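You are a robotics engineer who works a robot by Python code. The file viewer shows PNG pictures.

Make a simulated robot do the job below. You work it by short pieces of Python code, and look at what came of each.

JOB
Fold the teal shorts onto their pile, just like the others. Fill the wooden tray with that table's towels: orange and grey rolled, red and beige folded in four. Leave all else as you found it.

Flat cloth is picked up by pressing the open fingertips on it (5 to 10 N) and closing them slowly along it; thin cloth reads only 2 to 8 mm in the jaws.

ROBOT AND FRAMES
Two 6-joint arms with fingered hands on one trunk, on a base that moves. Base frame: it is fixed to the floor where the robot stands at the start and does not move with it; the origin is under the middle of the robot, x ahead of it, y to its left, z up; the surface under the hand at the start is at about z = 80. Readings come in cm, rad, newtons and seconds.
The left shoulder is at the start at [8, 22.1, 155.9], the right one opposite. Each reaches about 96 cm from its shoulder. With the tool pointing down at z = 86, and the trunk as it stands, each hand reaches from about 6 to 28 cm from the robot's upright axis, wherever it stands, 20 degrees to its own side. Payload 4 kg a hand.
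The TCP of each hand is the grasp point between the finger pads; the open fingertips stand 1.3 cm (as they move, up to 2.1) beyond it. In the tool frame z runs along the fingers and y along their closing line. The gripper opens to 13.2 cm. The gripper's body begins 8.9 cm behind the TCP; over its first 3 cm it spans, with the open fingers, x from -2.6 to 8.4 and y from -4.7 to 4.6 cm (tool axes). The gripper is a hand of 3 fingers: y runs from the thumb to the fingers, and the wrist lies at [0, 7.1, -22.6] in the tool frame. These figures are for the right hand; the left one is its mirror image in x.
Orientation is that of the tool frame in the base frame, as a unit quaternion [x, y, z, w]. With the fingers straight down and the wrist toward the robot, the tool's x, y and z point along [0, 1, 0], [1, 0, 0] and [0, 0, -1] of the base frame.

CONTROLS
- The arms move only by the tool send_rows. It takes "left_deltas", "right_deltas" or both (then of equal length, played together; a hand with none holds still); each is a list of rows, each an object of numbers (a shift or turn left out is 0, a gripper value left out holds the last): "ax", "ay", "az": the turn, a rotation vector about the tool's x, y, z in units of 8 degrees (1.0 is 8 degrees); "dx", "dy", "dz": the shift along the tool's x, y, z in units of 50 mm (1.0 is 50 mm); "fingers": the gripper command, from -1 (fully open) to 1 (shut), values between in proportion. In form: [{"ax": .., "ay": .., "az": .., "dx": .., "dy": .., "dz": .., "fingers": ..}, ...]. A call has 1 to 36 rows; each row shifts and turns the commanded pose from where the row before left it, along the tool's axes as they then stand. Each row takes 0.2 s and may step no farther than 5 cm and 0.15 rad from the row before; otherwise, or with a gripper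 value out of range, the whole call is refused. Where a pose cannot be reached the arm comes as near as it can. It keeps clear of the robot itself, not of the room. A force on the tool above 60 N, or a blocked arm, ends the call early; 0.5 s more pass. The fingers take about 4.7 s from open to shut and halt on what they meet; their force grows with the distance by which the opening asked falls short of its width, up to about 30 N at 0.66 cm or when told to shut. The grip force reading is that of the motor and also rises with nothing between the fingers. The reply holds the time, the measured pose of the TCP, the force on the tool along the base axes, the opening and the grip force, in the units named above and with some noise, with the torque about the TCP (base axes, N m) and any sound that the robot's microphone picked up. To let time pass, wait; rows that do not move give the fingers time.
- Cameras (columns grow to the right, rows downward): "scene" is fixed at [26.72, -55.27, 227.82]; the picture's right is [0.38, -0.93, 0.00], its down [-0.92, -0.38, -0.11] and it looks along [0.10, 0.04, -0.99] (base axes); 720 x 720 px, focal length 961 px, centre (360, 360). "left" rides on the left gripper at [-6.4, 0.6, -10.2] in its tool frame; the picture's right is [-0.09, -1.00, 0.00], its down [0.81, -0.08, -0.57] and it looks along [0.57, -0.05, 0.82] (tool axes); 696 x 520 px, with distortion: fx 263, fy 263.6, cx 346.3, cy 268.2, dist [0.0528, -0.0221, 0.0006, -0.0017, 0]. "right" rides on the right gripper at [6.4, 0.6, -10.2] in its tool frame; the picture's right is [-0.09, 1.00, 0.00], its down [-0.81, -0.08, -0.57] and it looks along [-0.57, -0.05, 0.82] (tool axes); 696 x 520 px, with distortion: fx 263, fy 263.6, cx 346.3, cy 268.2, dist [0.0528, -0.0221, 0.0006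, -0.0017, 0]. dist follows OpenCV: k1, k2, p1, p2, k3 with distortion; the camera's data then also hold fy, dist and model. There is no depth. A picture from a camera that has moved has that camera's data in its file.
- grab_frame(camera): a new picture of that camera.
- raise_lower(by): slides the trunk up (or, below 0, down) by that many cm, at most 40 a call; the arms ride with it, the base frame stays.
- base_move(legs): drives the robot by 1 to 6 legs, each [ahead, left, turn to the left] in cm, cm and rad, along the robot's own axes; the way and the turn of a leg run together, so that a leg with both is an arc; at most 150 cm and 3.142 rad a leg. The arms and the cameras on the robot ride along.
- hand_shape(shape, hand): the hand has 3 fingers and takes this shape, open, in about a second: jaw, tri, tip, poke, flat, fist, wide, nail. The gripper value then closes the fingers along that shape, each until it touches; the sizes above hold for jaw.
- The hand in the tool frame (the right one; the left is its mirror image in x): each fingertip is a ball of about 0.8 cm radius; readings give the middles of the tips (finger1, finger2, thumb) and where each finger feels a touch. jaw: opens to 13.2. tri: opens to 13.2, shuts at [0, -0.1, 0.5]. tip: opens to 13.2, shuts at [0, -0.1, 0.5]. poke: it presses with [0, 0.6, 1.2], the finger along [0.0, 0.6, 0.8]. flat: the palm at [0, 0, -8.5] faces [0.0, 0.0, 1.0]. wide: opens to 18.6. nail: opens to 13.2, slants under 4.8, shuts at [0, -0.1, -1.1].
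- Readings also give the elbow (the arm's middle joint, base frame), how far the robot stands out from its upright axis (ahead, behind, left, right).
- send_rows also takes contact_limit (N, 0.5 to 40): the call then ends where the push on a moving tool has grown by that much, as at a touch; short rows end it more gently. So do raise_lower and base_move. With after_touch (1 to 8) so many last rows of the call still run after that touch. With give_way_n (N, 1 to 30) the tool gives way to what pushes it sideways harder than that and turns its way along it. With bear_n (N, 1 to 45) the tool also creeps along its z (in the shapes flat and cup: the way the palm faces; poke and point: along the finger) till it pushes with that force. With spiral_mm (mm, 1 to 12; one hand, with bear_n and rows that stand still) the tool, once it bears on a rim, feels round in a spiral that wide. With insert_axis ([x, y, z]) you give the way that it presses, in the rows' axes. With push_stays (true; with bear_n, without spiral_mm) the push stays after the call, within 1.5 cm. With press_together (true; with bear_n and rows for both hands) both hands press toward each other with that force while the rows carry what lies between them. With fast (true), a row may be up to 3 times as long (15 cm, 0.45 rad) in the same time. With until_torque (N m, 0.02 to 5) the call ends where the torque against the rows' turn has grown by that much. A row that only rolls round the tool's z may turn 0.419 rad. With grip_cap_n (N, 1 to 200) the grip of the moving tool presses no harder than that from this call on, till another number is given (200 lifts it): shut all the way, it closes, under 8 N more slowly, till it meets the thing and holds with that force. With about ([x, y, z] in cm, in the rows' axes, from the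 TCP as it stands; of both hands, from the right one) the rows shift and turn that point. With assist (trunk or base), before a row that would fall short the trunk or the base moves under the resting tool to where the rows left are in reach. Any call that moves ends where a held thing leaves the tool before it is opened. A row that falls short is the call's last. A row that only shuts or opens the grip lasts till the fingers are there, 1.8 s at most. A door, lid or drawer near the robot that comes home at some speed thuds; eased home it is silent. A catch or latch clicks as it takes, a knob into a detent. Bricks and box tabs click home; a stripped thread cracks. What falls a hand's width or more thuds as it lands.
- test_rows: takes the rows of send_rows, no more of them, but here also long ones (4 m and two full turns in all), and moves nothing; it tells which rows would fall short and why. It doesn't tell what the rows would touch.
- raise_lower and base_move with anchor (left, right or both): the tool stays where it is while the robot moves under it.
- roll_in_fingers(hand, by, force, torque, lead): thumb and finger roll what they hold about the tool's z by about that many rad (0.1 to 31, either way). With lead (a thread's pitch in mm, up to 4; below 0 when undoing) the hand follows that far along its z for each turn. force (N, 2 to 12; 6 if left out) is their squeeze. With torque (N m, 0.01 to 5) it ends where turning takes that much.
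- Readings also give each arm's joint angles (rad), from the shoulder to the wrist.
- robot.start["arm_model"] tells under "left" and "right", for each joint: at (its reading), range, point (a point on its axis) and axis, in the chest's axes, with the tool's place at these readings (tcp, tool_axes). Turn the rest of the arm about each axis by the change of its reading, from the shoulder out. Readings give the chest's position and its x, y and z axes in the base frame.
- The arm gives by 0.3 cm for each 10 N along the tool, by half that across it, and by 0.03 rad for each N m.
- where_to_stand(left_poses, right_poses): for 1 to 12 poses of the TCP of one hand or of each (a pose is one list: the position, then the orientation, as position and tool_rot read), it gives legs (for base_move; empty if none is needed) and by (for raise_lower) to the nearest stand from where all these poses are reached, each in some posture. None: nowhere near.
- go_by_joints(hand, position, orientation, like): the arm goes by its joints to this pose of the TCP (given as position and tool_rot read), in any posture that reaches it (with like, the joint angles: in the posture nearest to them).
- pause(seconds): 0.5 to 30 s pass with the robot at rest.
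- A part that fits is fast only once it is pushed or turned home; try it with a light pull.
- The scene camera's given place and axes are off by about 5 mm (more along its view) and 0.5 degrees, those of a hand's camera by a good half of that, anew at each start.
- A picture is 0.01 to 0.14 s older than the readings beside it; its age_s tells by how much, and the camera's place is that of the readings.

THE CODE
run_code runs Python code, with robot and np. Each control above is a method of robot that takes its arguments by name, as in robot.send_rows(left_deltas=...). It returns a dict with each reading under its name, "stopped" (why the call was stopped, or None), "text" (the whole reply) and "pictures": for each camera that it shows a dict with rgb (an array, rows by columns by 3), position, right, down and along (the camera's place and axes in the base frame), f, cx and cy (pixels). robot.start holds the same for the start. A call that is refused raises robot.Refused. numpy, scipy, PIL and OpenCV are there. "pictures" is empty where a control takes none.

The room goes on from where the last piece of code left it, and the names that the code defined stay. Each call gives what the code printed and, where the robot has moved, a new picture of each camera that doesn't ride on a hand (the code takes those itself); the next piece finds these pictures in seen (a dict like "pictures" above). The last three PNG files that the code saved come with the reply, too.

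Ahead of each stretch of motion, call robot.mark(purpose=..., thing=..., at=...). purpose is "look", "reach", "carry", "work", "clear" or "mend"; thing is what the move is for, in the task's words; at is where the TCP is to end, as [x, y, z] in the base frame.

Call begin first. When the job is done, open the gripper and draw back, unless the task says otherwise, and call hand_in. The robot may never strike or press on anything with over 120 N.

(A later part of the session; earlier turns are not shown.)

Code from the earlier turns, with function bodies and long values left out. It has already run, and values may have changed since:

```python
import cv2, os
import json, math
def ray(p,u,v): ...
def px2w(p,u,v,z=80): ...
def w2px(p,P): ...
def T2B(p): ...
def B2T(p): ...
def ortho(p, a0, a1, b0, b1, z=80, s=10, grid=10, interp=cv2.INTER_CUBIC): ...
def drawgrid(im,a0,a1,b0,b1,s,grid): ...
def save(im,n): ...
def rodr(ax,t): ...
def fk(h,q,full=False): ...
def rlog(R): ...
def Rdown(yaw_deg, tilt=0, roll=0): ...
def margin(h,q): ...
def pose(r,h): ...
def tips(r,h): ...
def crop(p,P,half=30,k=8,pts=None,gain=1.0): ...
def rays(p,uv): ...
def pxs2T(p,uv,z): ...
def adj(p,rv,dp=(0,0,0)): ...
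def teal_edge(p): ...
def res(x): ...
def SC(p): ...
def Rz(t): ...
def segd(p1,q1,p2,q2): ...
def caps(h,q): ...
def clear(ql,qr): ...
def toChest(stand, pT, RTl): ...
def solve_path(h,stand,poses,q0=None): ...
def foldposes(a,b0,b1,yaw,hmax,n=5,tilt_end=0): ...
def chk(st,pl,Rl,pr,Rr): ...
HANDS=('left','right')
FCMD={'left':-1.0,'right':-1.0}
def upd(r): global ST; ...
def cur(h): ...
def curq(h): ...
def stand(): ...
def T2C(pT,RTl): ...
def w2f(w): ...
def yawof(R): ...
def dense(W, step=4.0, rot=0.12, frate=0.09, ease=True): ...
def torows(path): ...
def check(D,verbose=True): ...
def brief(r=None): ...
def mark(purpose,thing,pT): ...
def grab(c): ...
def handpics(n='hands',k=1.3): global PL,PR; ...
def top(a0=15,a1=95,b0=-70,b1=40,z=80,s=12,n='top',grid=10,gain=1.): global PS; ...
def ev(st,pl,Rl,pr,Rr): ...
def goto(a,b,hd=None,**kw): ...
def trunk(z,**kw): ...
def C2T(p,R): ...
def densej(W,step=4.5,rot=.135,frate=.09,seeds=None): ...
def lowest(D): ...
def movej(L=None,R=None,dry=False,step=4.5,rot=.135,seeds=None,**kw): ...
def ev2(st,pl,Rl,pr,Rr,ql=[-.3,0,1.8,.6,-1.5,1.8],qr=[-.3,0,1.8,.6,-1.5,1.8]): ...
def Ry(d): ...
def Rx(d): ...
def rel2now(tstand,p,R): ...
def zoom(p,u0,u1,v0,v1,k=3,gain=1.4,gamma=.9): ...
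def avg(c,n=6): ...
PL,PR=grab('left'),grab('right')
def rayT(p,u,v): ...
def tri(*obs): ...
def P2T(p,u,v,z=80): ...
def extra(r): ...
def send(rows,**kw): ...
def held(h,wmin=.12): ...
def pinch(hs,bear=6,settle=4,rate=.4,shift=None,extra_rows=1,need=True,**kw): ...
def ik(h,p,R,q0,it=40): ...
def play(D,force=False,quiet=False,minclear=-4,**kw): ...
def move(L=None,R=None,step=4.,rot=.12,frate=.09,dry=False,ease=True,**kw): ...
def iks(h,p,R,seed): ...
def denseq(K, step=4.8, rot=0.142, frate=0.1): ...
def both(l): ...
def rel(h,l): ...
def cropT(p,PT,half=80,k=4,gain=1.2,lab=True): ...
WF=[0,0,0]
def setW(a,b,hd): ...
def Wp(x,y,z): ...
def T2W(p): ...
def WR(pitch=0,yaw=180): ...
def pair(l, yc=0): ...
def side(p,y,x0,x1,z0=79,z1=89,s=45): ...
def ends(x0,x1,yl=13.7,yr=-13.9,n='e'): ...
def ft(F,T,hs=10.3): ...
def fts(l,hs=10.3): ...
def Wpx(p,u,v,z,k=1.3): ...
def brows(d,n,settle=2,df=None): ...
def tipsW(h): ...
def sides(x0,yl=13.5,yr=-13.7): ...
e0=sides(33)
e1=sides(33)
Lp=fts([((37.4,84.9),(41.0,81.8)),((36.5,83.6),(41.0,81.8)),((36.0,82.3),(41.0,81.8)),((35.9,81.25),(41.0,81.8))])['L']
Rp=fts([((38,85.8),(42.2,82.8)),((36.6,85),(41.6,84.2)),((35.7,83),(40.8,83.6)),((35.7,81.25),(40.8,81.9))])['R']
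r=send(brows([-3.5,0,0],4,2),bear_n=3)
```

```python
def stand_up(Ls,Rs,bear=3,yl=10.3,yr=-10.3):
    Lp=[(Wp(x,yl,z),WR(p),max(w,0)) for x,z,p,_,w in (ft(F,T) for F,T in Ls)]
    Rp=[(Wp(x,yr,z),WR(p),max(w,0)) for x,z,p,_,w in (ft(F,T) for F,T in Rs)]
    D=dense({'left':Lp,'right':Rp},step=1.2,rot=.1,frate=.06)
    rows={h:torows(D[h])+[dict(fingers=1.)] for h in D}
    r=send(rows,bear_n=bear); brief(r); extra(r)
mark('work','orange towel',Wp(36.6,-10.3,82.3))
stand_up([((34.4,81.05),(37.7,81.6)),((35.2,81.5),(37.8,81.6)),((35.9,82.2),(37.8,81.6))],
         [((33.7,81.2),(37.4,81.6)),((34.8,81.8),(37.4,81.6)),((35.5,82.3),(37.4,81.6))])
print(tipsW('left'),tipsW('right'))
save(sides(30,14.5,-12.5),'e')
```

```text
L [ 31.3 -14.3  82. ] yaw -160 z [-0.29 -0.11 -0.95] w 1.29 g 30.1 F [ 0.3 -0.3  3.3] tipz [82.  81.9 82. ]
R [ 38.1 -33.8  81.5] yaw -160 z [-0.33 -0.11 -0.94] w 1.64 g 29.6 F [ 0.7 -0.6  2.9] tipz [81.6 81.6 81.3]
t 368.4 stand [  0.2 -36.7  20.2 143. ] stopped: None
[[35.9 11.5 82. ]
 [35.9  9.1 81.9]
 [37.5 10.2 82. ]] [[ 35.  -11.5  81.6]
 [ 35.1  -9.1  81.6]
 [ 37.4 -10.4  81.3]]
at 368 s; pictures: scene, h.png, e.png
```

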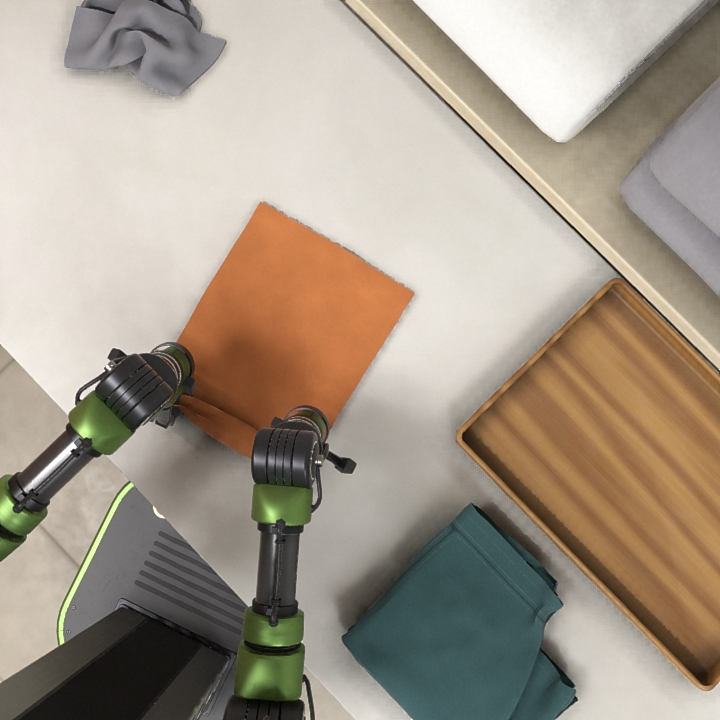

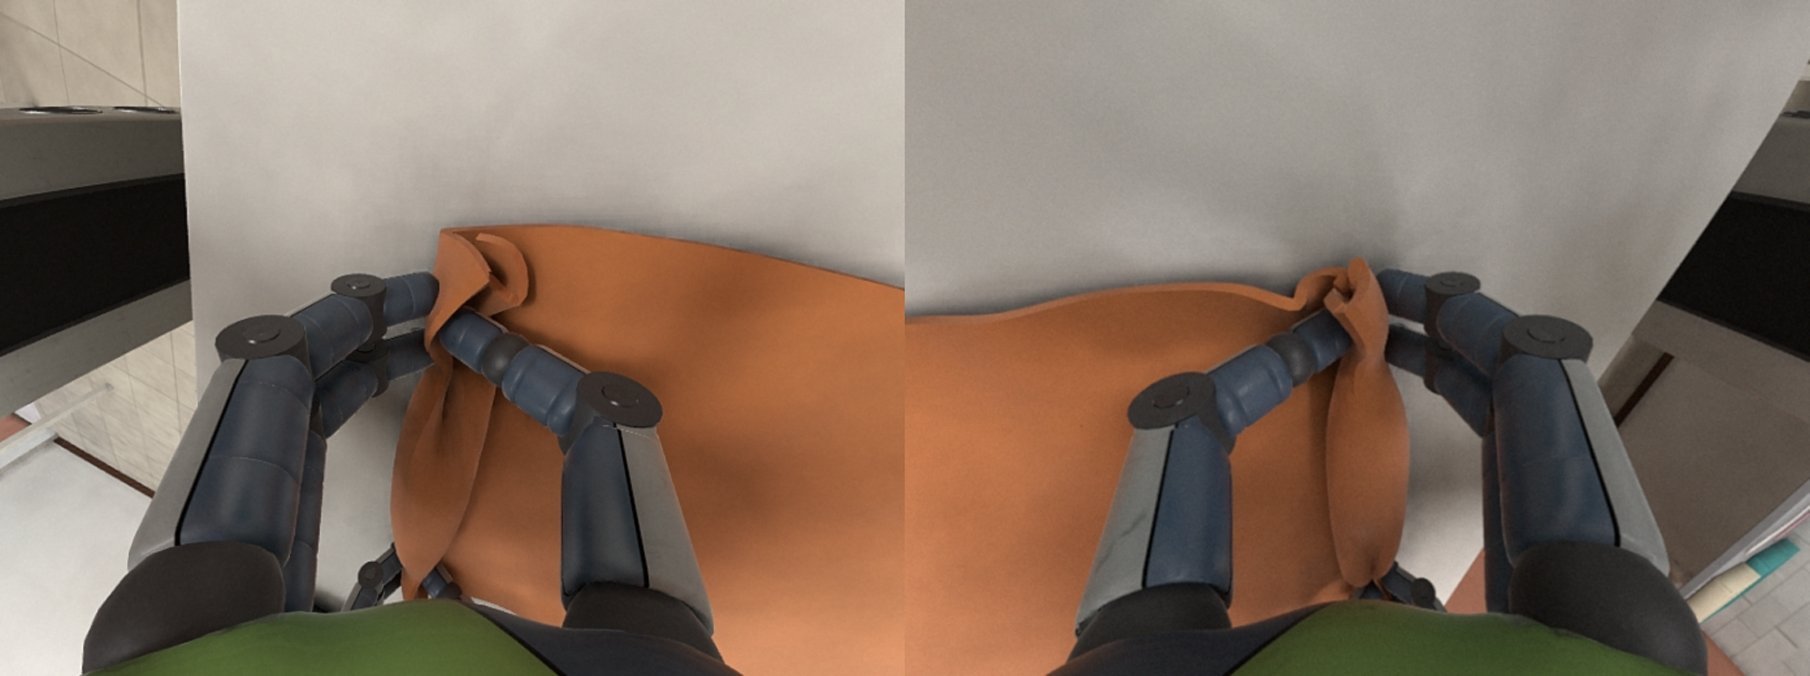

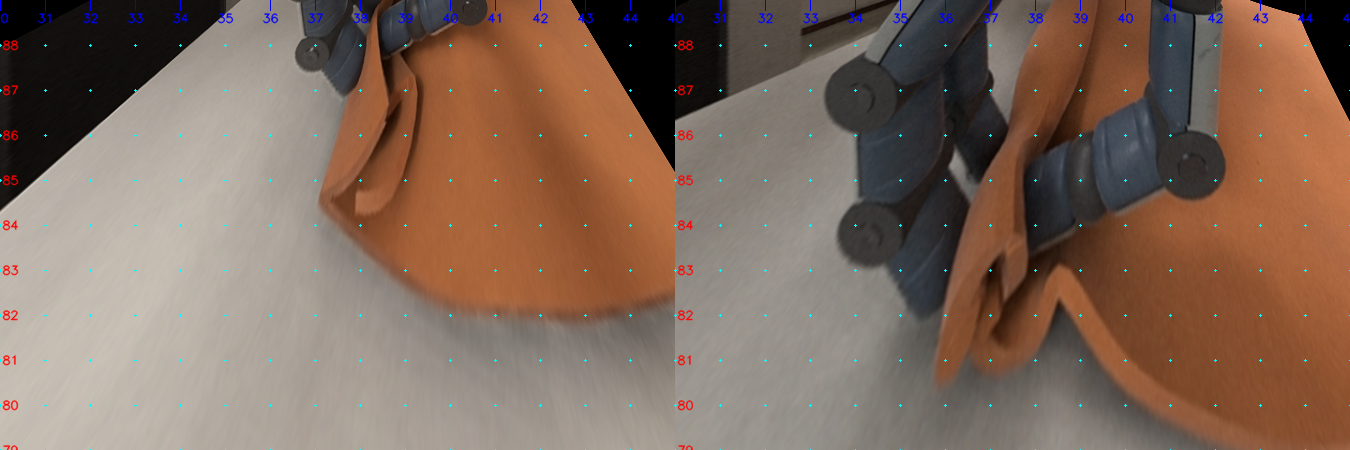

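```python
PS=grab('scene'); A_=T2W(P2T(PS,262,202,80.3)); B_=T2W(P2T(PS,414,293,80.3)); print(A_,B_)
def pr2(l):
    # (xl,xr,z,pitch,yl,yr,w)
    return dict(L=[(Wp(t[0],t[4],t[2]),WR(t[3]),t[6] if len(t)>6 else None) for t in l],R=[(Wp(t[1],t[5],t[2]),WR(t[3]),t[6] if len(t)>6 else None) for t in l])
mark('work','orange towel',Wp(39.5,-10.5,83.6))
move(**pr2([(37,36.3,84,-30,10.4,-10.4),(39,37.8,84.6,-50,10.4,-10.5),(41.5,39.5,83.6,-60,10.4,-10.5)]),step=2.5)
save(sides(33,13.5,-12.8),'e')
```

```text
[71.00612819 11.73790495 80.3       ] [ 68.04771619 -15.72803393  80.3       ]
9 rows {'left': 'err 0.00@8 marg 0.10 jump 0.18 zlink 101 q [-0.23, 0.4, 1.01, 0.08, -1.76, -2.91]', 'right': 'err 0.00@0 marg 0.10 jump 0.15 zlink 101 q [-0.23, 0.33, 1.12, 0.08, -1.79, -2.9]'} clear 7.8@2
L [ 35.5 -12.6  83.5] yaw -160 z [-0.81 -0.3  -0.5 ] w 1.05 g 30.2 F [-0.5 -0.2  1.2] tipz [84.1 84.1 83.1]
R [ 40.9 -33.   83.6] yaw -160 z [-0.81 -0.3  -0.5 ] w 1.52 g 30.2 F [ 1.4 -1.9 -1. ] tipz [84.6 84.7 83.3]
t 370.8 stand [  0.2 -36.7  20.2 143. ] stopped: None
at 371 s; pictures: scene, h.png, e.png
```

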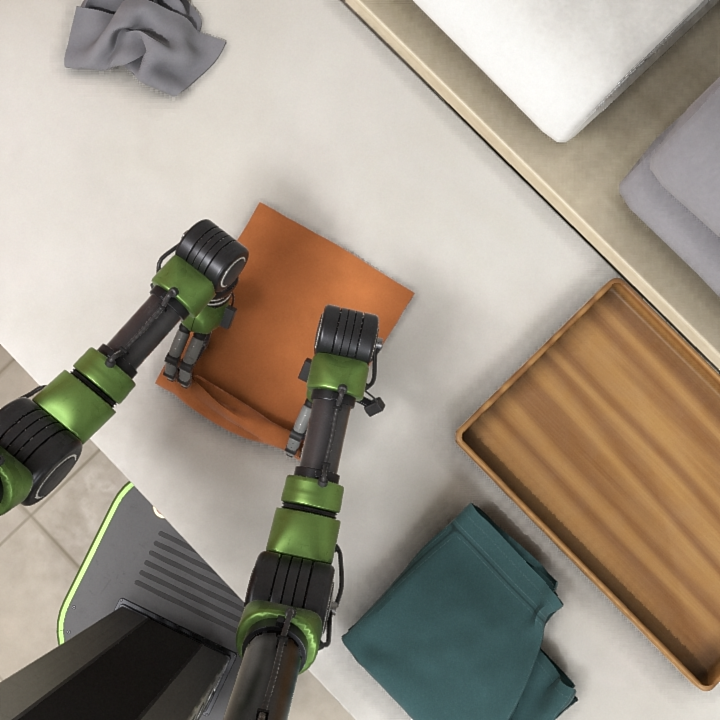

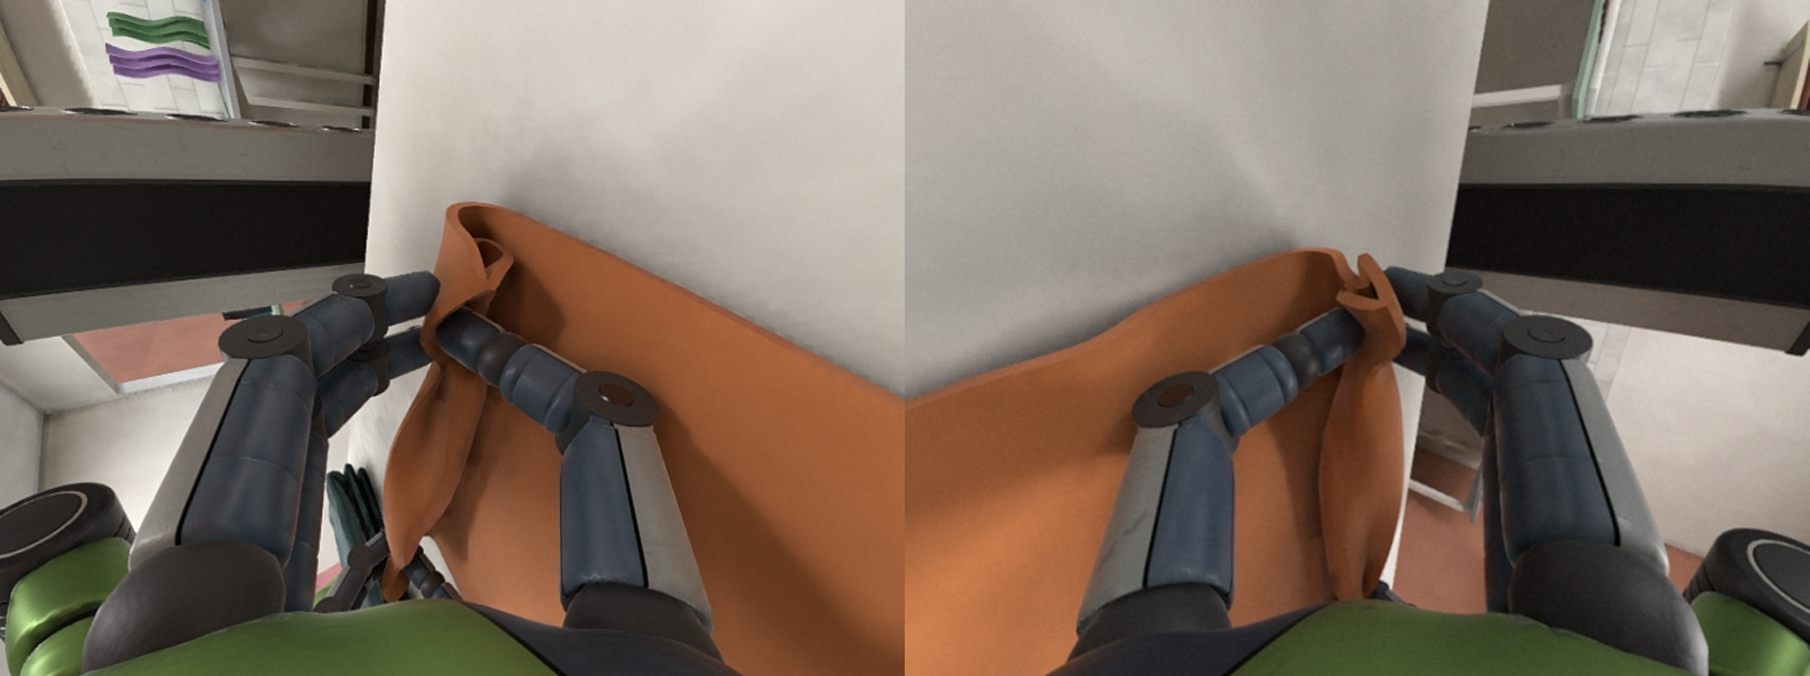

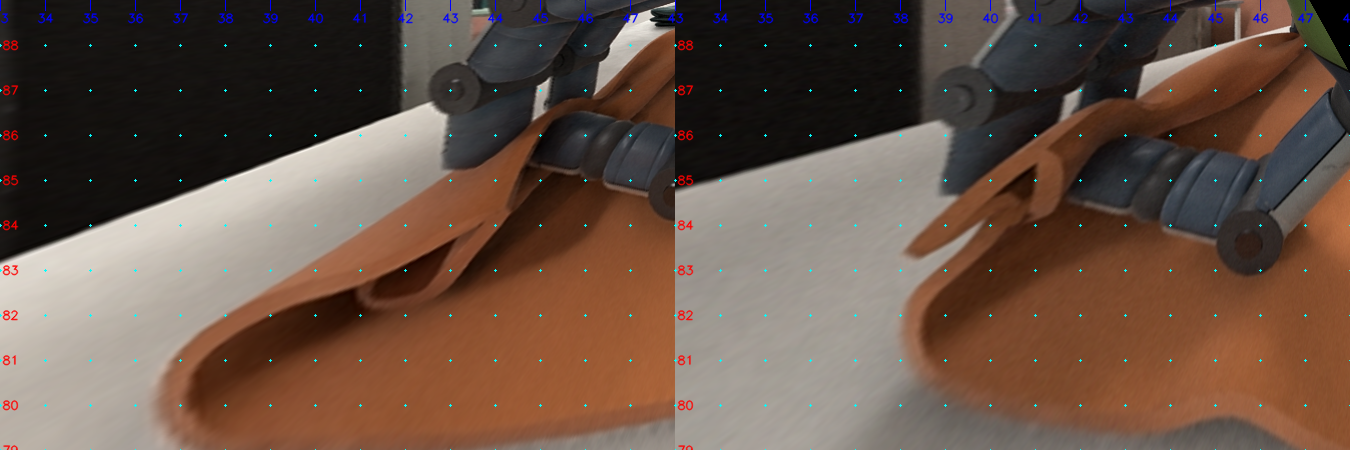

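```python
mark('work','orange towel',Wp(41.5,-10.5,83.8))
move(**pr2([(42,40.4,83.6,-50,10.4,-10.5,2.2),(42.8,41.5,83.9,-35,10.4,-10.5,4.2)]))
save(sides(33,14.2,-12.3),'e')
```

```text
10 rows {'left': 'err 0.01@0 marg 0.10 jump 0.07 zlink 101 q [-0.28, 0.15, 1.52, -0.03, -1.6, -2.87]', 'right': 'err 0.01@10 marg 0.10 jump 0.07 zlink 101 q [-0.27, 0.11, 1.57, -0.02, -1.6, -2.87]'} clear 7.9@9
L [ 36.7 -12.2  83.9] yaw -160 z [-0.53 -0.2  -0.82] w 4.02 g 0.0 F [ 0.4 -0.1  0.6] tipz [85.1 85.  81.7]
R [ 42.7 -32.2  83.9] yaw -160 z [-0.54 -0.2  -0.82] w 4.21 g 0.0 F [ 1.4 -0.9 -0.9] tipz [85.2 85.1 81.9]
t 374.3 stand [  0.2 -36.7  20.2 143. ] stopped: None
at 374 s; pictures: scene, h.png, e.png
```

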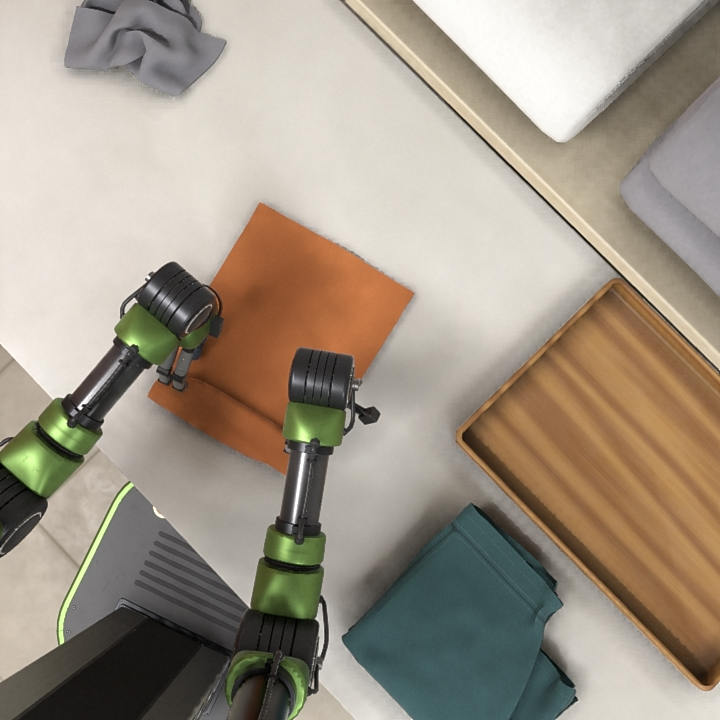

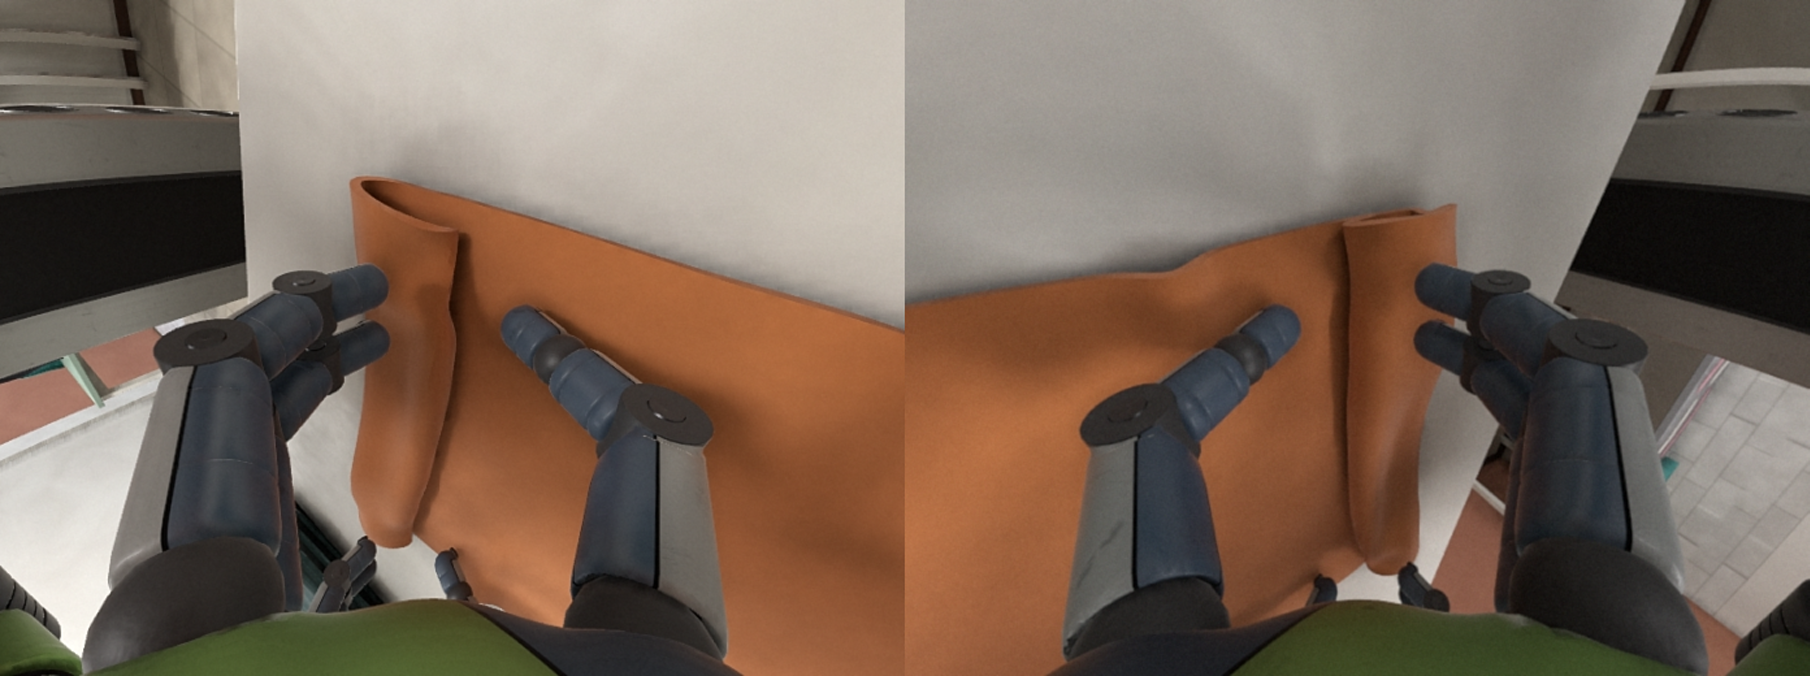

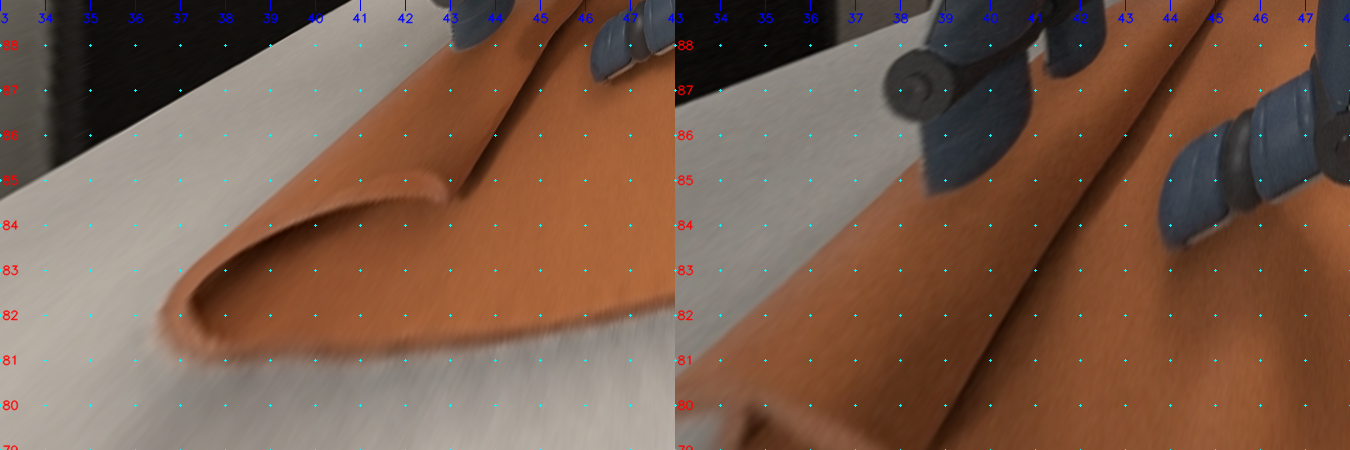

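```python
def topW(p,x0,x1,y0,y1,z=81,s=18,g=5):
    xs=np.arange(x1,x0,-1/s); ys=np.arange(y1,y0,-1/s)
    Y,X=np.meshgrid(ys,xs); P=np.stack([X,Y,np.full_like(X,z)],-1).reshape(-1,3)
    PT=P@Rz(math.radians(WF[2])).T+[WF[0],WF[1],0]
    A=np.stack([T2B(v)-T2B([0,0,0]) for v in np.eye(3)],1); PB=PT@A.T+T2B([0,0,0])
    u,v=w2px(p,PB)
    im=cv2.remap(np.ascontiguousarray(p['rgb']),u.reshape(X.shape).astype(np.float32),v.reshape(X.shape).astype(np.float32),cv2.INTER_CUBIC)
    for x in range(int(math.ceil(x0/g))*g,int(x1)+1,g):
        r=int((x1-x)*s); cv2.putText(im,str(x),(2,r+4),0,.4,(255,0,0),1,cv2.LINE_AA)
        for y in range(int(math.ceil(y0/g))*g,int(y1)+1,g): cv2.circle(im,(int((y1-y)*s),r),1,(0,255,255),-1)
    for y in range(int(math.ceil(y0/g))*g,int(y1)+1,g): cv2.putText(im,str(y),(int((y1-y)*s)-8,12),0,.4,(0,0,255),1,cv2.LINE_AA)
    return im
PS=grab('scene')
save(np.hstack([topW(p,28,74,-19,19,81,15) for p in (PS,PL,PR)]),'t')
save(np.hstack([zoom(PL,240,420,110,290,4.5),zoom(PR,280,460,110,290,4.5)]),'z')
```

```text
at 374 s; pictures: t.png, z.png
```

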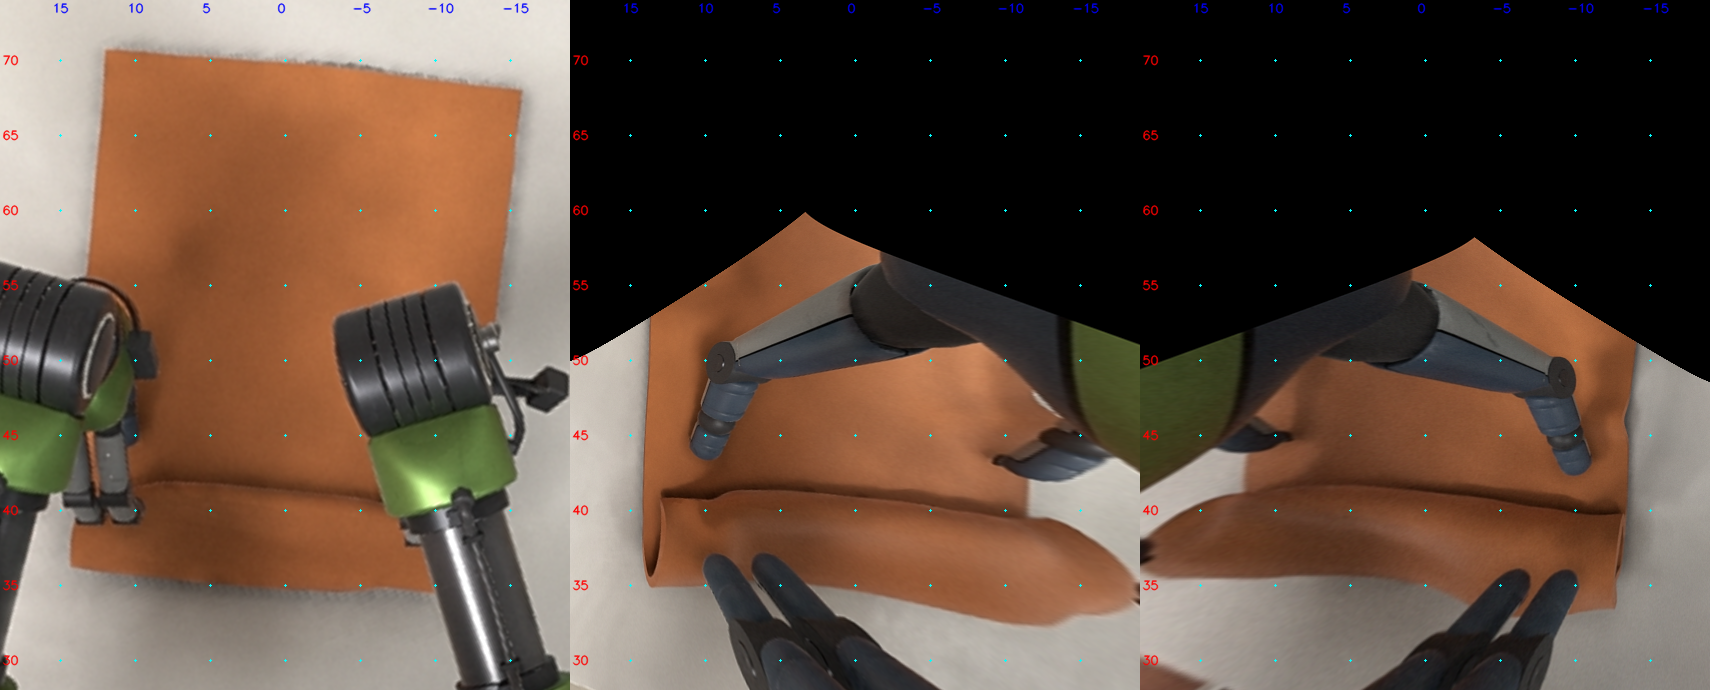

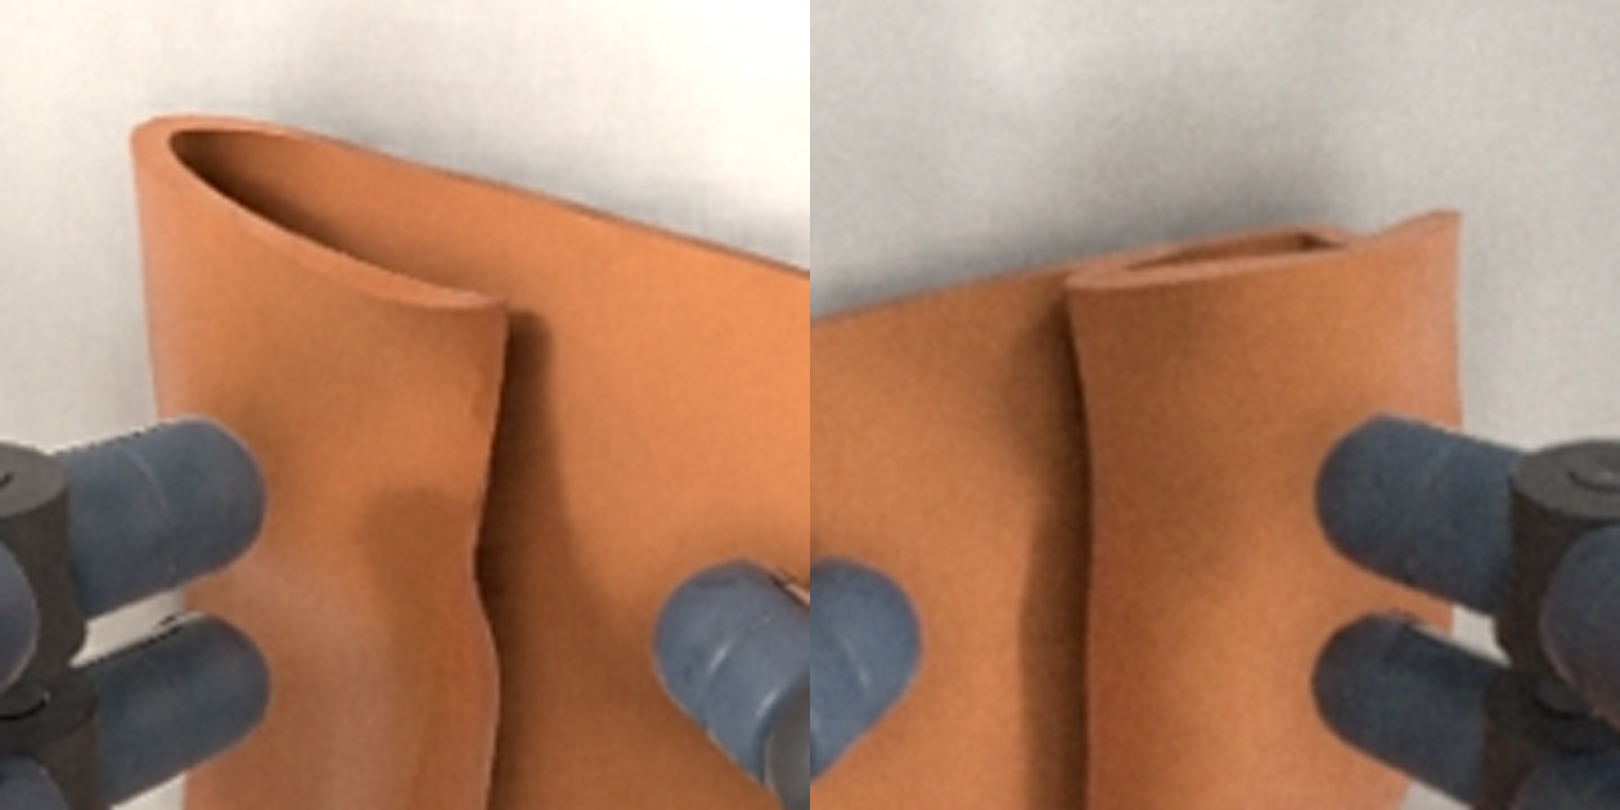

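```python
def ft2(Ls,Rs,yl,yr):
    return dict(L=[(Wp(x,yl,z),WR(p),max(w,0)) for x,z,p,_,w in (ft(F,T) for F,T in Ls)],R=[(Wp(x,yr,z),WR(p),max(w,0)) for x,z,p,_,w in (ft(F,T) for F,T in Rs)])
def pinpath(xb,d=2.3,zt=81.6,H=83):
    return [((xb+1.5,H+2.8),(xb+d+4,H+.8)),((xb-1.8,H+.6),(xb+d+.3,H+1.2)),((xb-1.9,81.3),(xb+d,zt+.25))]
def drag(dl,dr,n=4,settle=2,bear=3):
    rows={}
    for h,d in (('left',dl),('right',dr)):
        v=cur(h)[1].T@(Rz(math.radians(WF[2]))@np.array(d,float))/5/n
        rows[h]=[dict(fingers=FCMD[h])]*settle+[dict(dx=float(v[0]),dy=float(v[1]),dz=float(v[2]),fingers=FCMD[h])]*n
    r=send(rows,bear_n=bear); brief(r); extra(r)
mark('work','orange towel',Wp(32,-9.4,81.8))
move(**ft2(pinpath(35.8,zt=81.45),pinpath(34.3,zt=81.5),10.2,-9.4),step=2.5,quiet=True)
drag([-4.2,0,0],[-2.4,0,0]); print(tipsW('left'),tipsW('right'))
save(sides(27,14.2,-13.3),'e')
```

```text
L [ 26.5 -16.2  81.7] yaw -160 z [ 0.09  0.03 -1.  ] w 2.65 g 0.0 F [2.  0.1 2.5] tipz [80.9 81.  81.5]
R [ 33.5 -34.5  81.9] yaw -160 z [ 0.1   0.04 -0.99] w 2.77 g 0.0 F [-0.2  0.2  3.1] tipz [81.1 81.1 81.7]
t 378.9 stand [  0.2 -36.7  20.2 143. ] stopped: None
[[29.7 11.4 80.9]
 [29.8  8.9 81. ]
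 [33.9 10.2 81.5]] [[ 30.  -10.6  81.1]
 [ 30.   -8.2  81.1]
 [ 34.4  -9.4  81.7]]
at 379 s; pictures: scene, h.png, e.png
```

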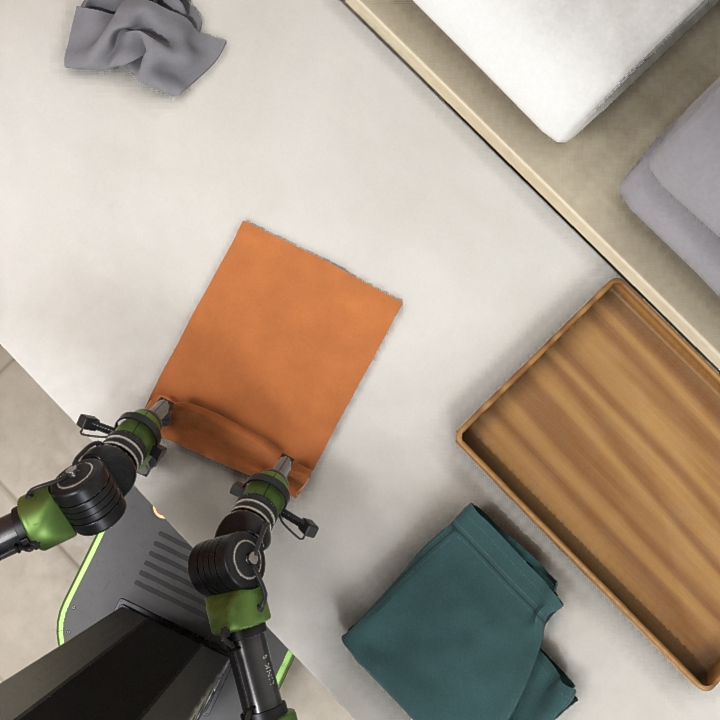

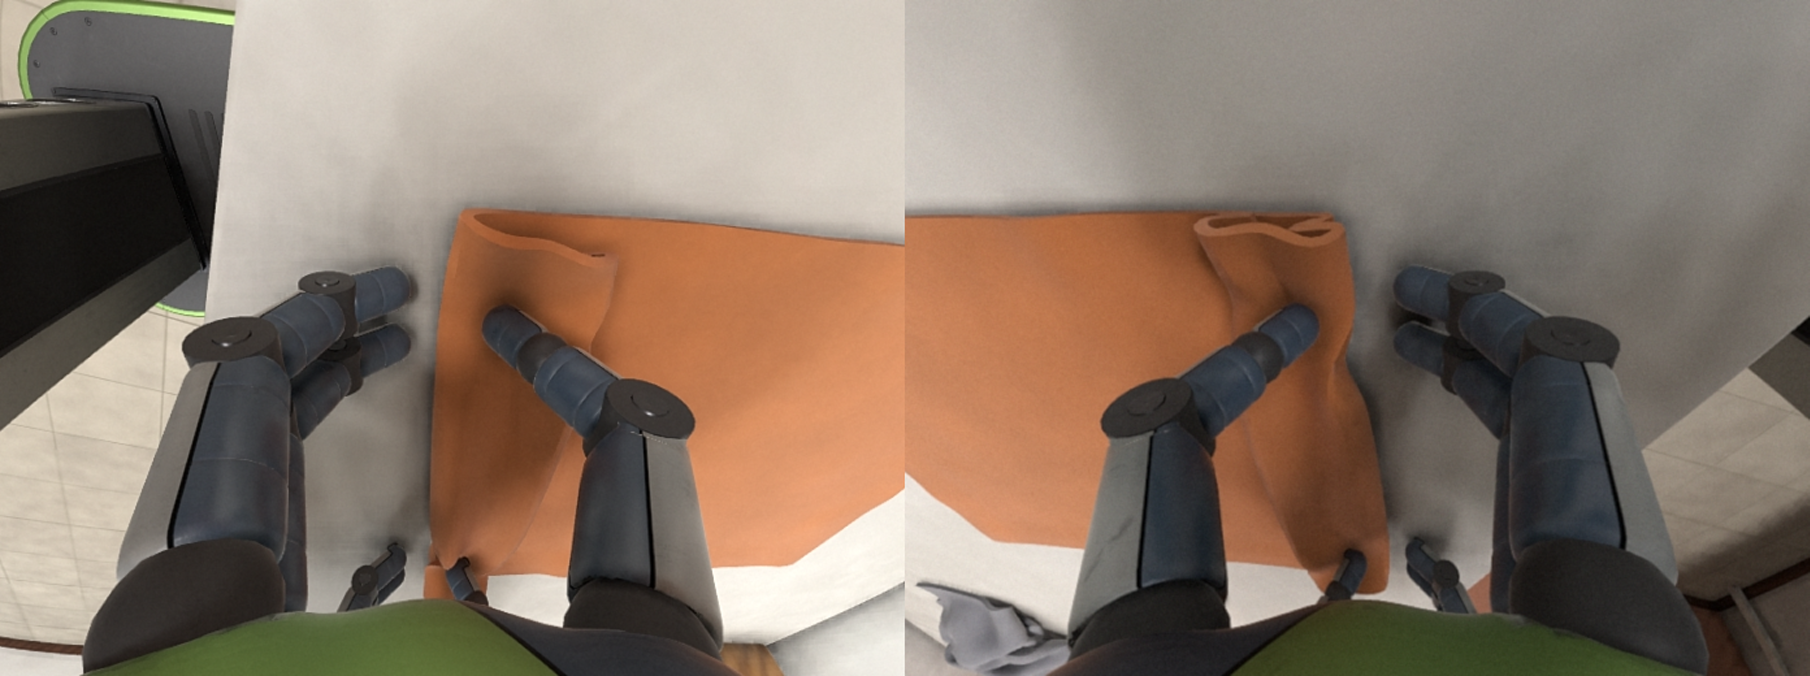

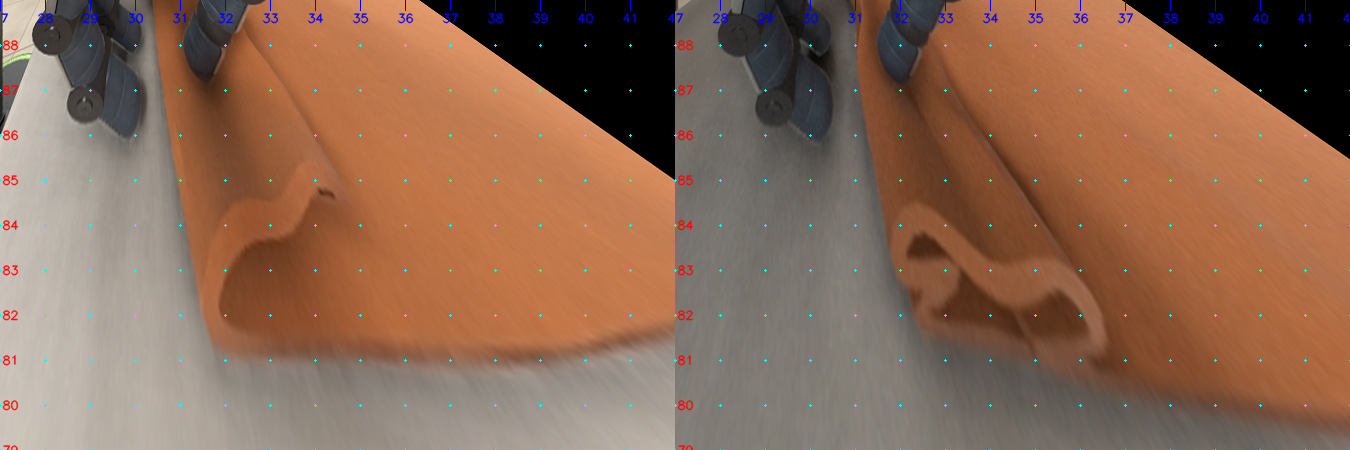

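```python
mark('work','orange towel',Wp(33.5,-9.4,84.5))
stand_up([((31.0,81.0),(33.9,81.5)),((31.8,81.5),(33.9,81.5)),((32.3,82.1),(33.9,81.5))],
         [((31.5,81.0),(34.4,81.6)),((32.3,81.5),(34.4,81.6)),((32.8,82.2),(34.4,81.6))],yl=10.2,yr=-9.4)
e0=sides(28,14,-13.3)
for h in HANDS: held(h)
move(**pr2([(34,34.4,83.8,-30,10.25,-9.45),(36.5,36.8,85.3,-45,10.3,-9.5)]),step=2.5)
save(np.vstack([e0,sides(28,14,-13.3)]),'e')
```

```text
L [ 27.8 -15.7  81.3] yaw -160 z [-0.33 -0.12 -0.93] w 0.12 g 30.2 F [0.2 1.  3.7] tipz [81.2 81.2 81.6]
R [ 35.2 -33.9  82. ] yaw -160 z [-0.33 -0.13 -0.93] w 1.29 g 29.8 F [ 0.9 -1.7  3.8] tipz [82.1 82.1 81.8]
t 382.2 stand [  0.2 -36.7  20.2 143. ] stopped: None
Traceback (most recent call last):
  File "code101", line 5, in <module>
    for h in HANDS: held(h)
                    ~~~~^^^
  File "code39", line 15, in held
    if not (ST[h+'_grip_force']>8 and ST[h+'_gripper_width']>wmin): raise RuntimeError(h+' holds nothing')
                                                                    ^^^^^^^^^^^^^^^^^^^^^^^^^^^^^^^^^^^^^^
RuntimeError: left holds nothing
at 382 s; pictures: scene, h.png
```

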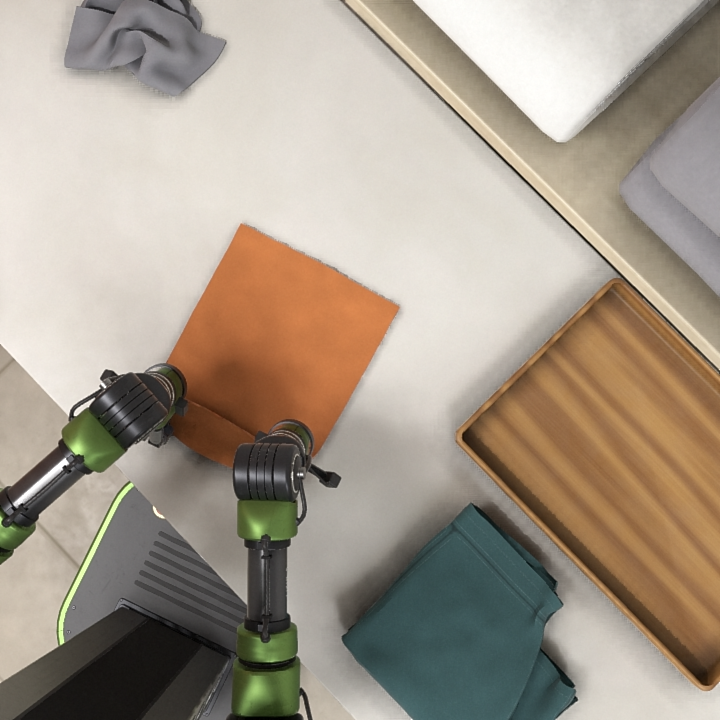

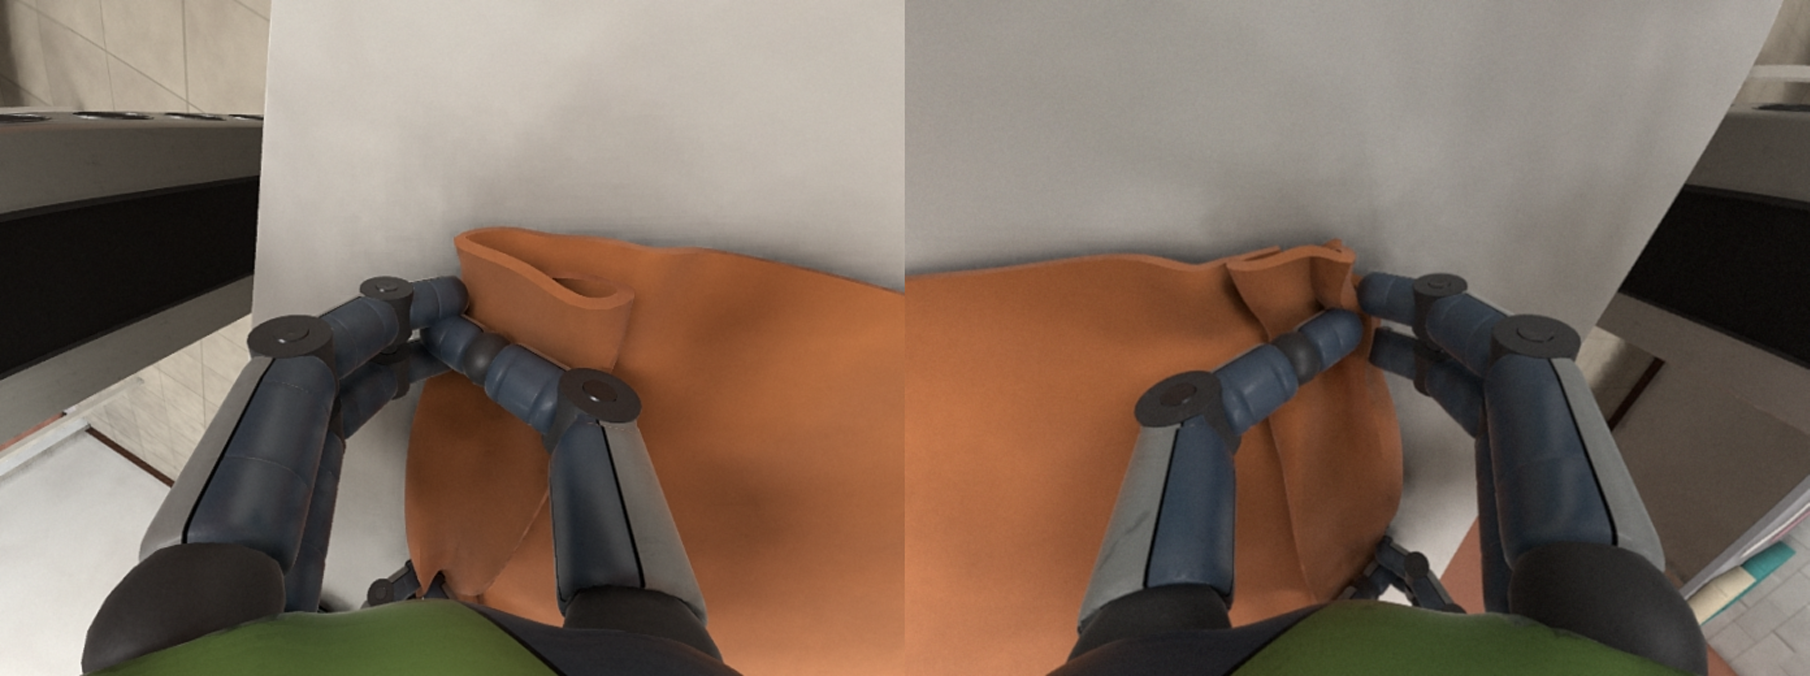

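```python
PS=grab('scene')
save(np.hstack([topW(p,26,50,-17,19,81,16) for p in (PS,PL,PR)]),'t')
print(tipsW('left'),tipsW('right'))
print(T2W(P2T(PS,241,223,80.3)),T2W(P2T(PS,399,307,80.3)))
```

```text
[[33.  11.4 81.2]
 [33.   8.9 81.2]
 [33.1 10.2 81.6]] [[ 32.8 -10.6  82.1]
 [ 32.8  -8.1  82.1]
 [ 34.4  -9.4  81.8]]
[66.65411292 13.23121105 80.3       ] [ 65.17259234 -14.56456375  80.3       ]
at 382 s; pictures: t.png
```

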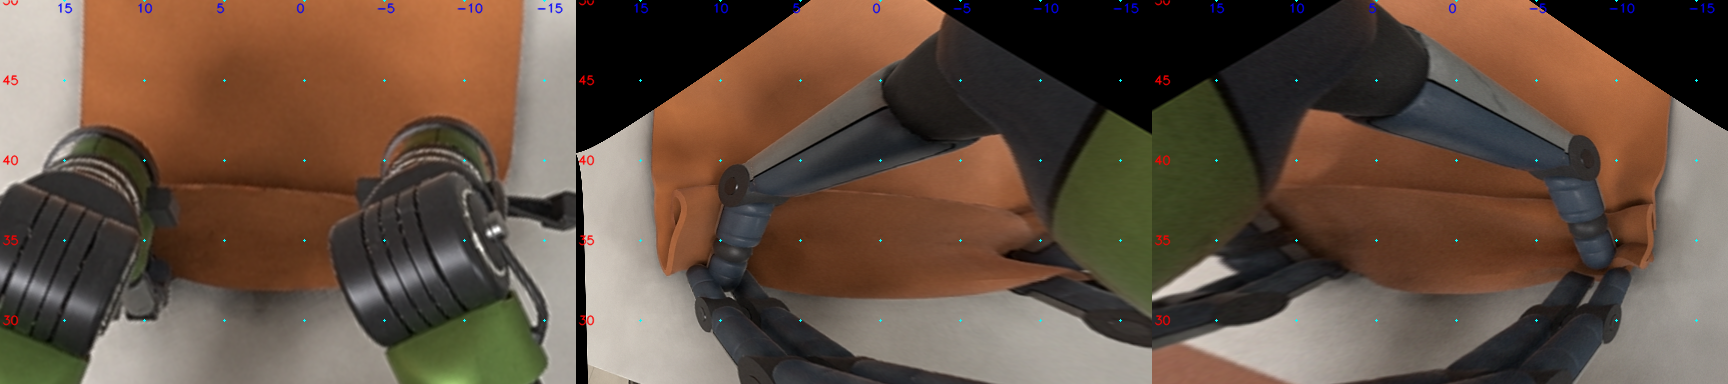

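```python
mark('mend','orange towel',Wp(33.2,10,81.8))
Lp=[(Wp(32.6,10.1,83.6),WR(-12),1.5),(Wp(33.1,10,84),WR(0),3.1),(Wp(33.2,10,82),WR(3),3.1)]
move(L=Lp,step=2.5,quiet=True)
pinch(['left'],bear=6,settle=3,rate=.35,need=False); print(tipsW('left'))
save(sides(28,14,-13.3),'e')
```

```text
L [ 27.9 -15.9  81.6] yaw -160 z [ 0.05  0.02 -1.  ] w 1.01 g 30.2 F [ 1.2 -0.3  6.7] tipz [81.2 81.2 81.6]
R [ 35.1 -33.9  82. ] yaw -160 z [-0.33 -0.13 -0.93] w 1.29 g 30.0 F [ 0.7 -0.9  3.7] tipz [82.1 82.1 81.8]
t 389.5 stand [  0.2 -36.7  20.2 143. ] stopped: None
[[32.6 11.1 81.2]
 [32.4  8.7 81.2]
 [33.9 10.  81.6]]
at 390 s; pictures: scene, h.png, e.png
```

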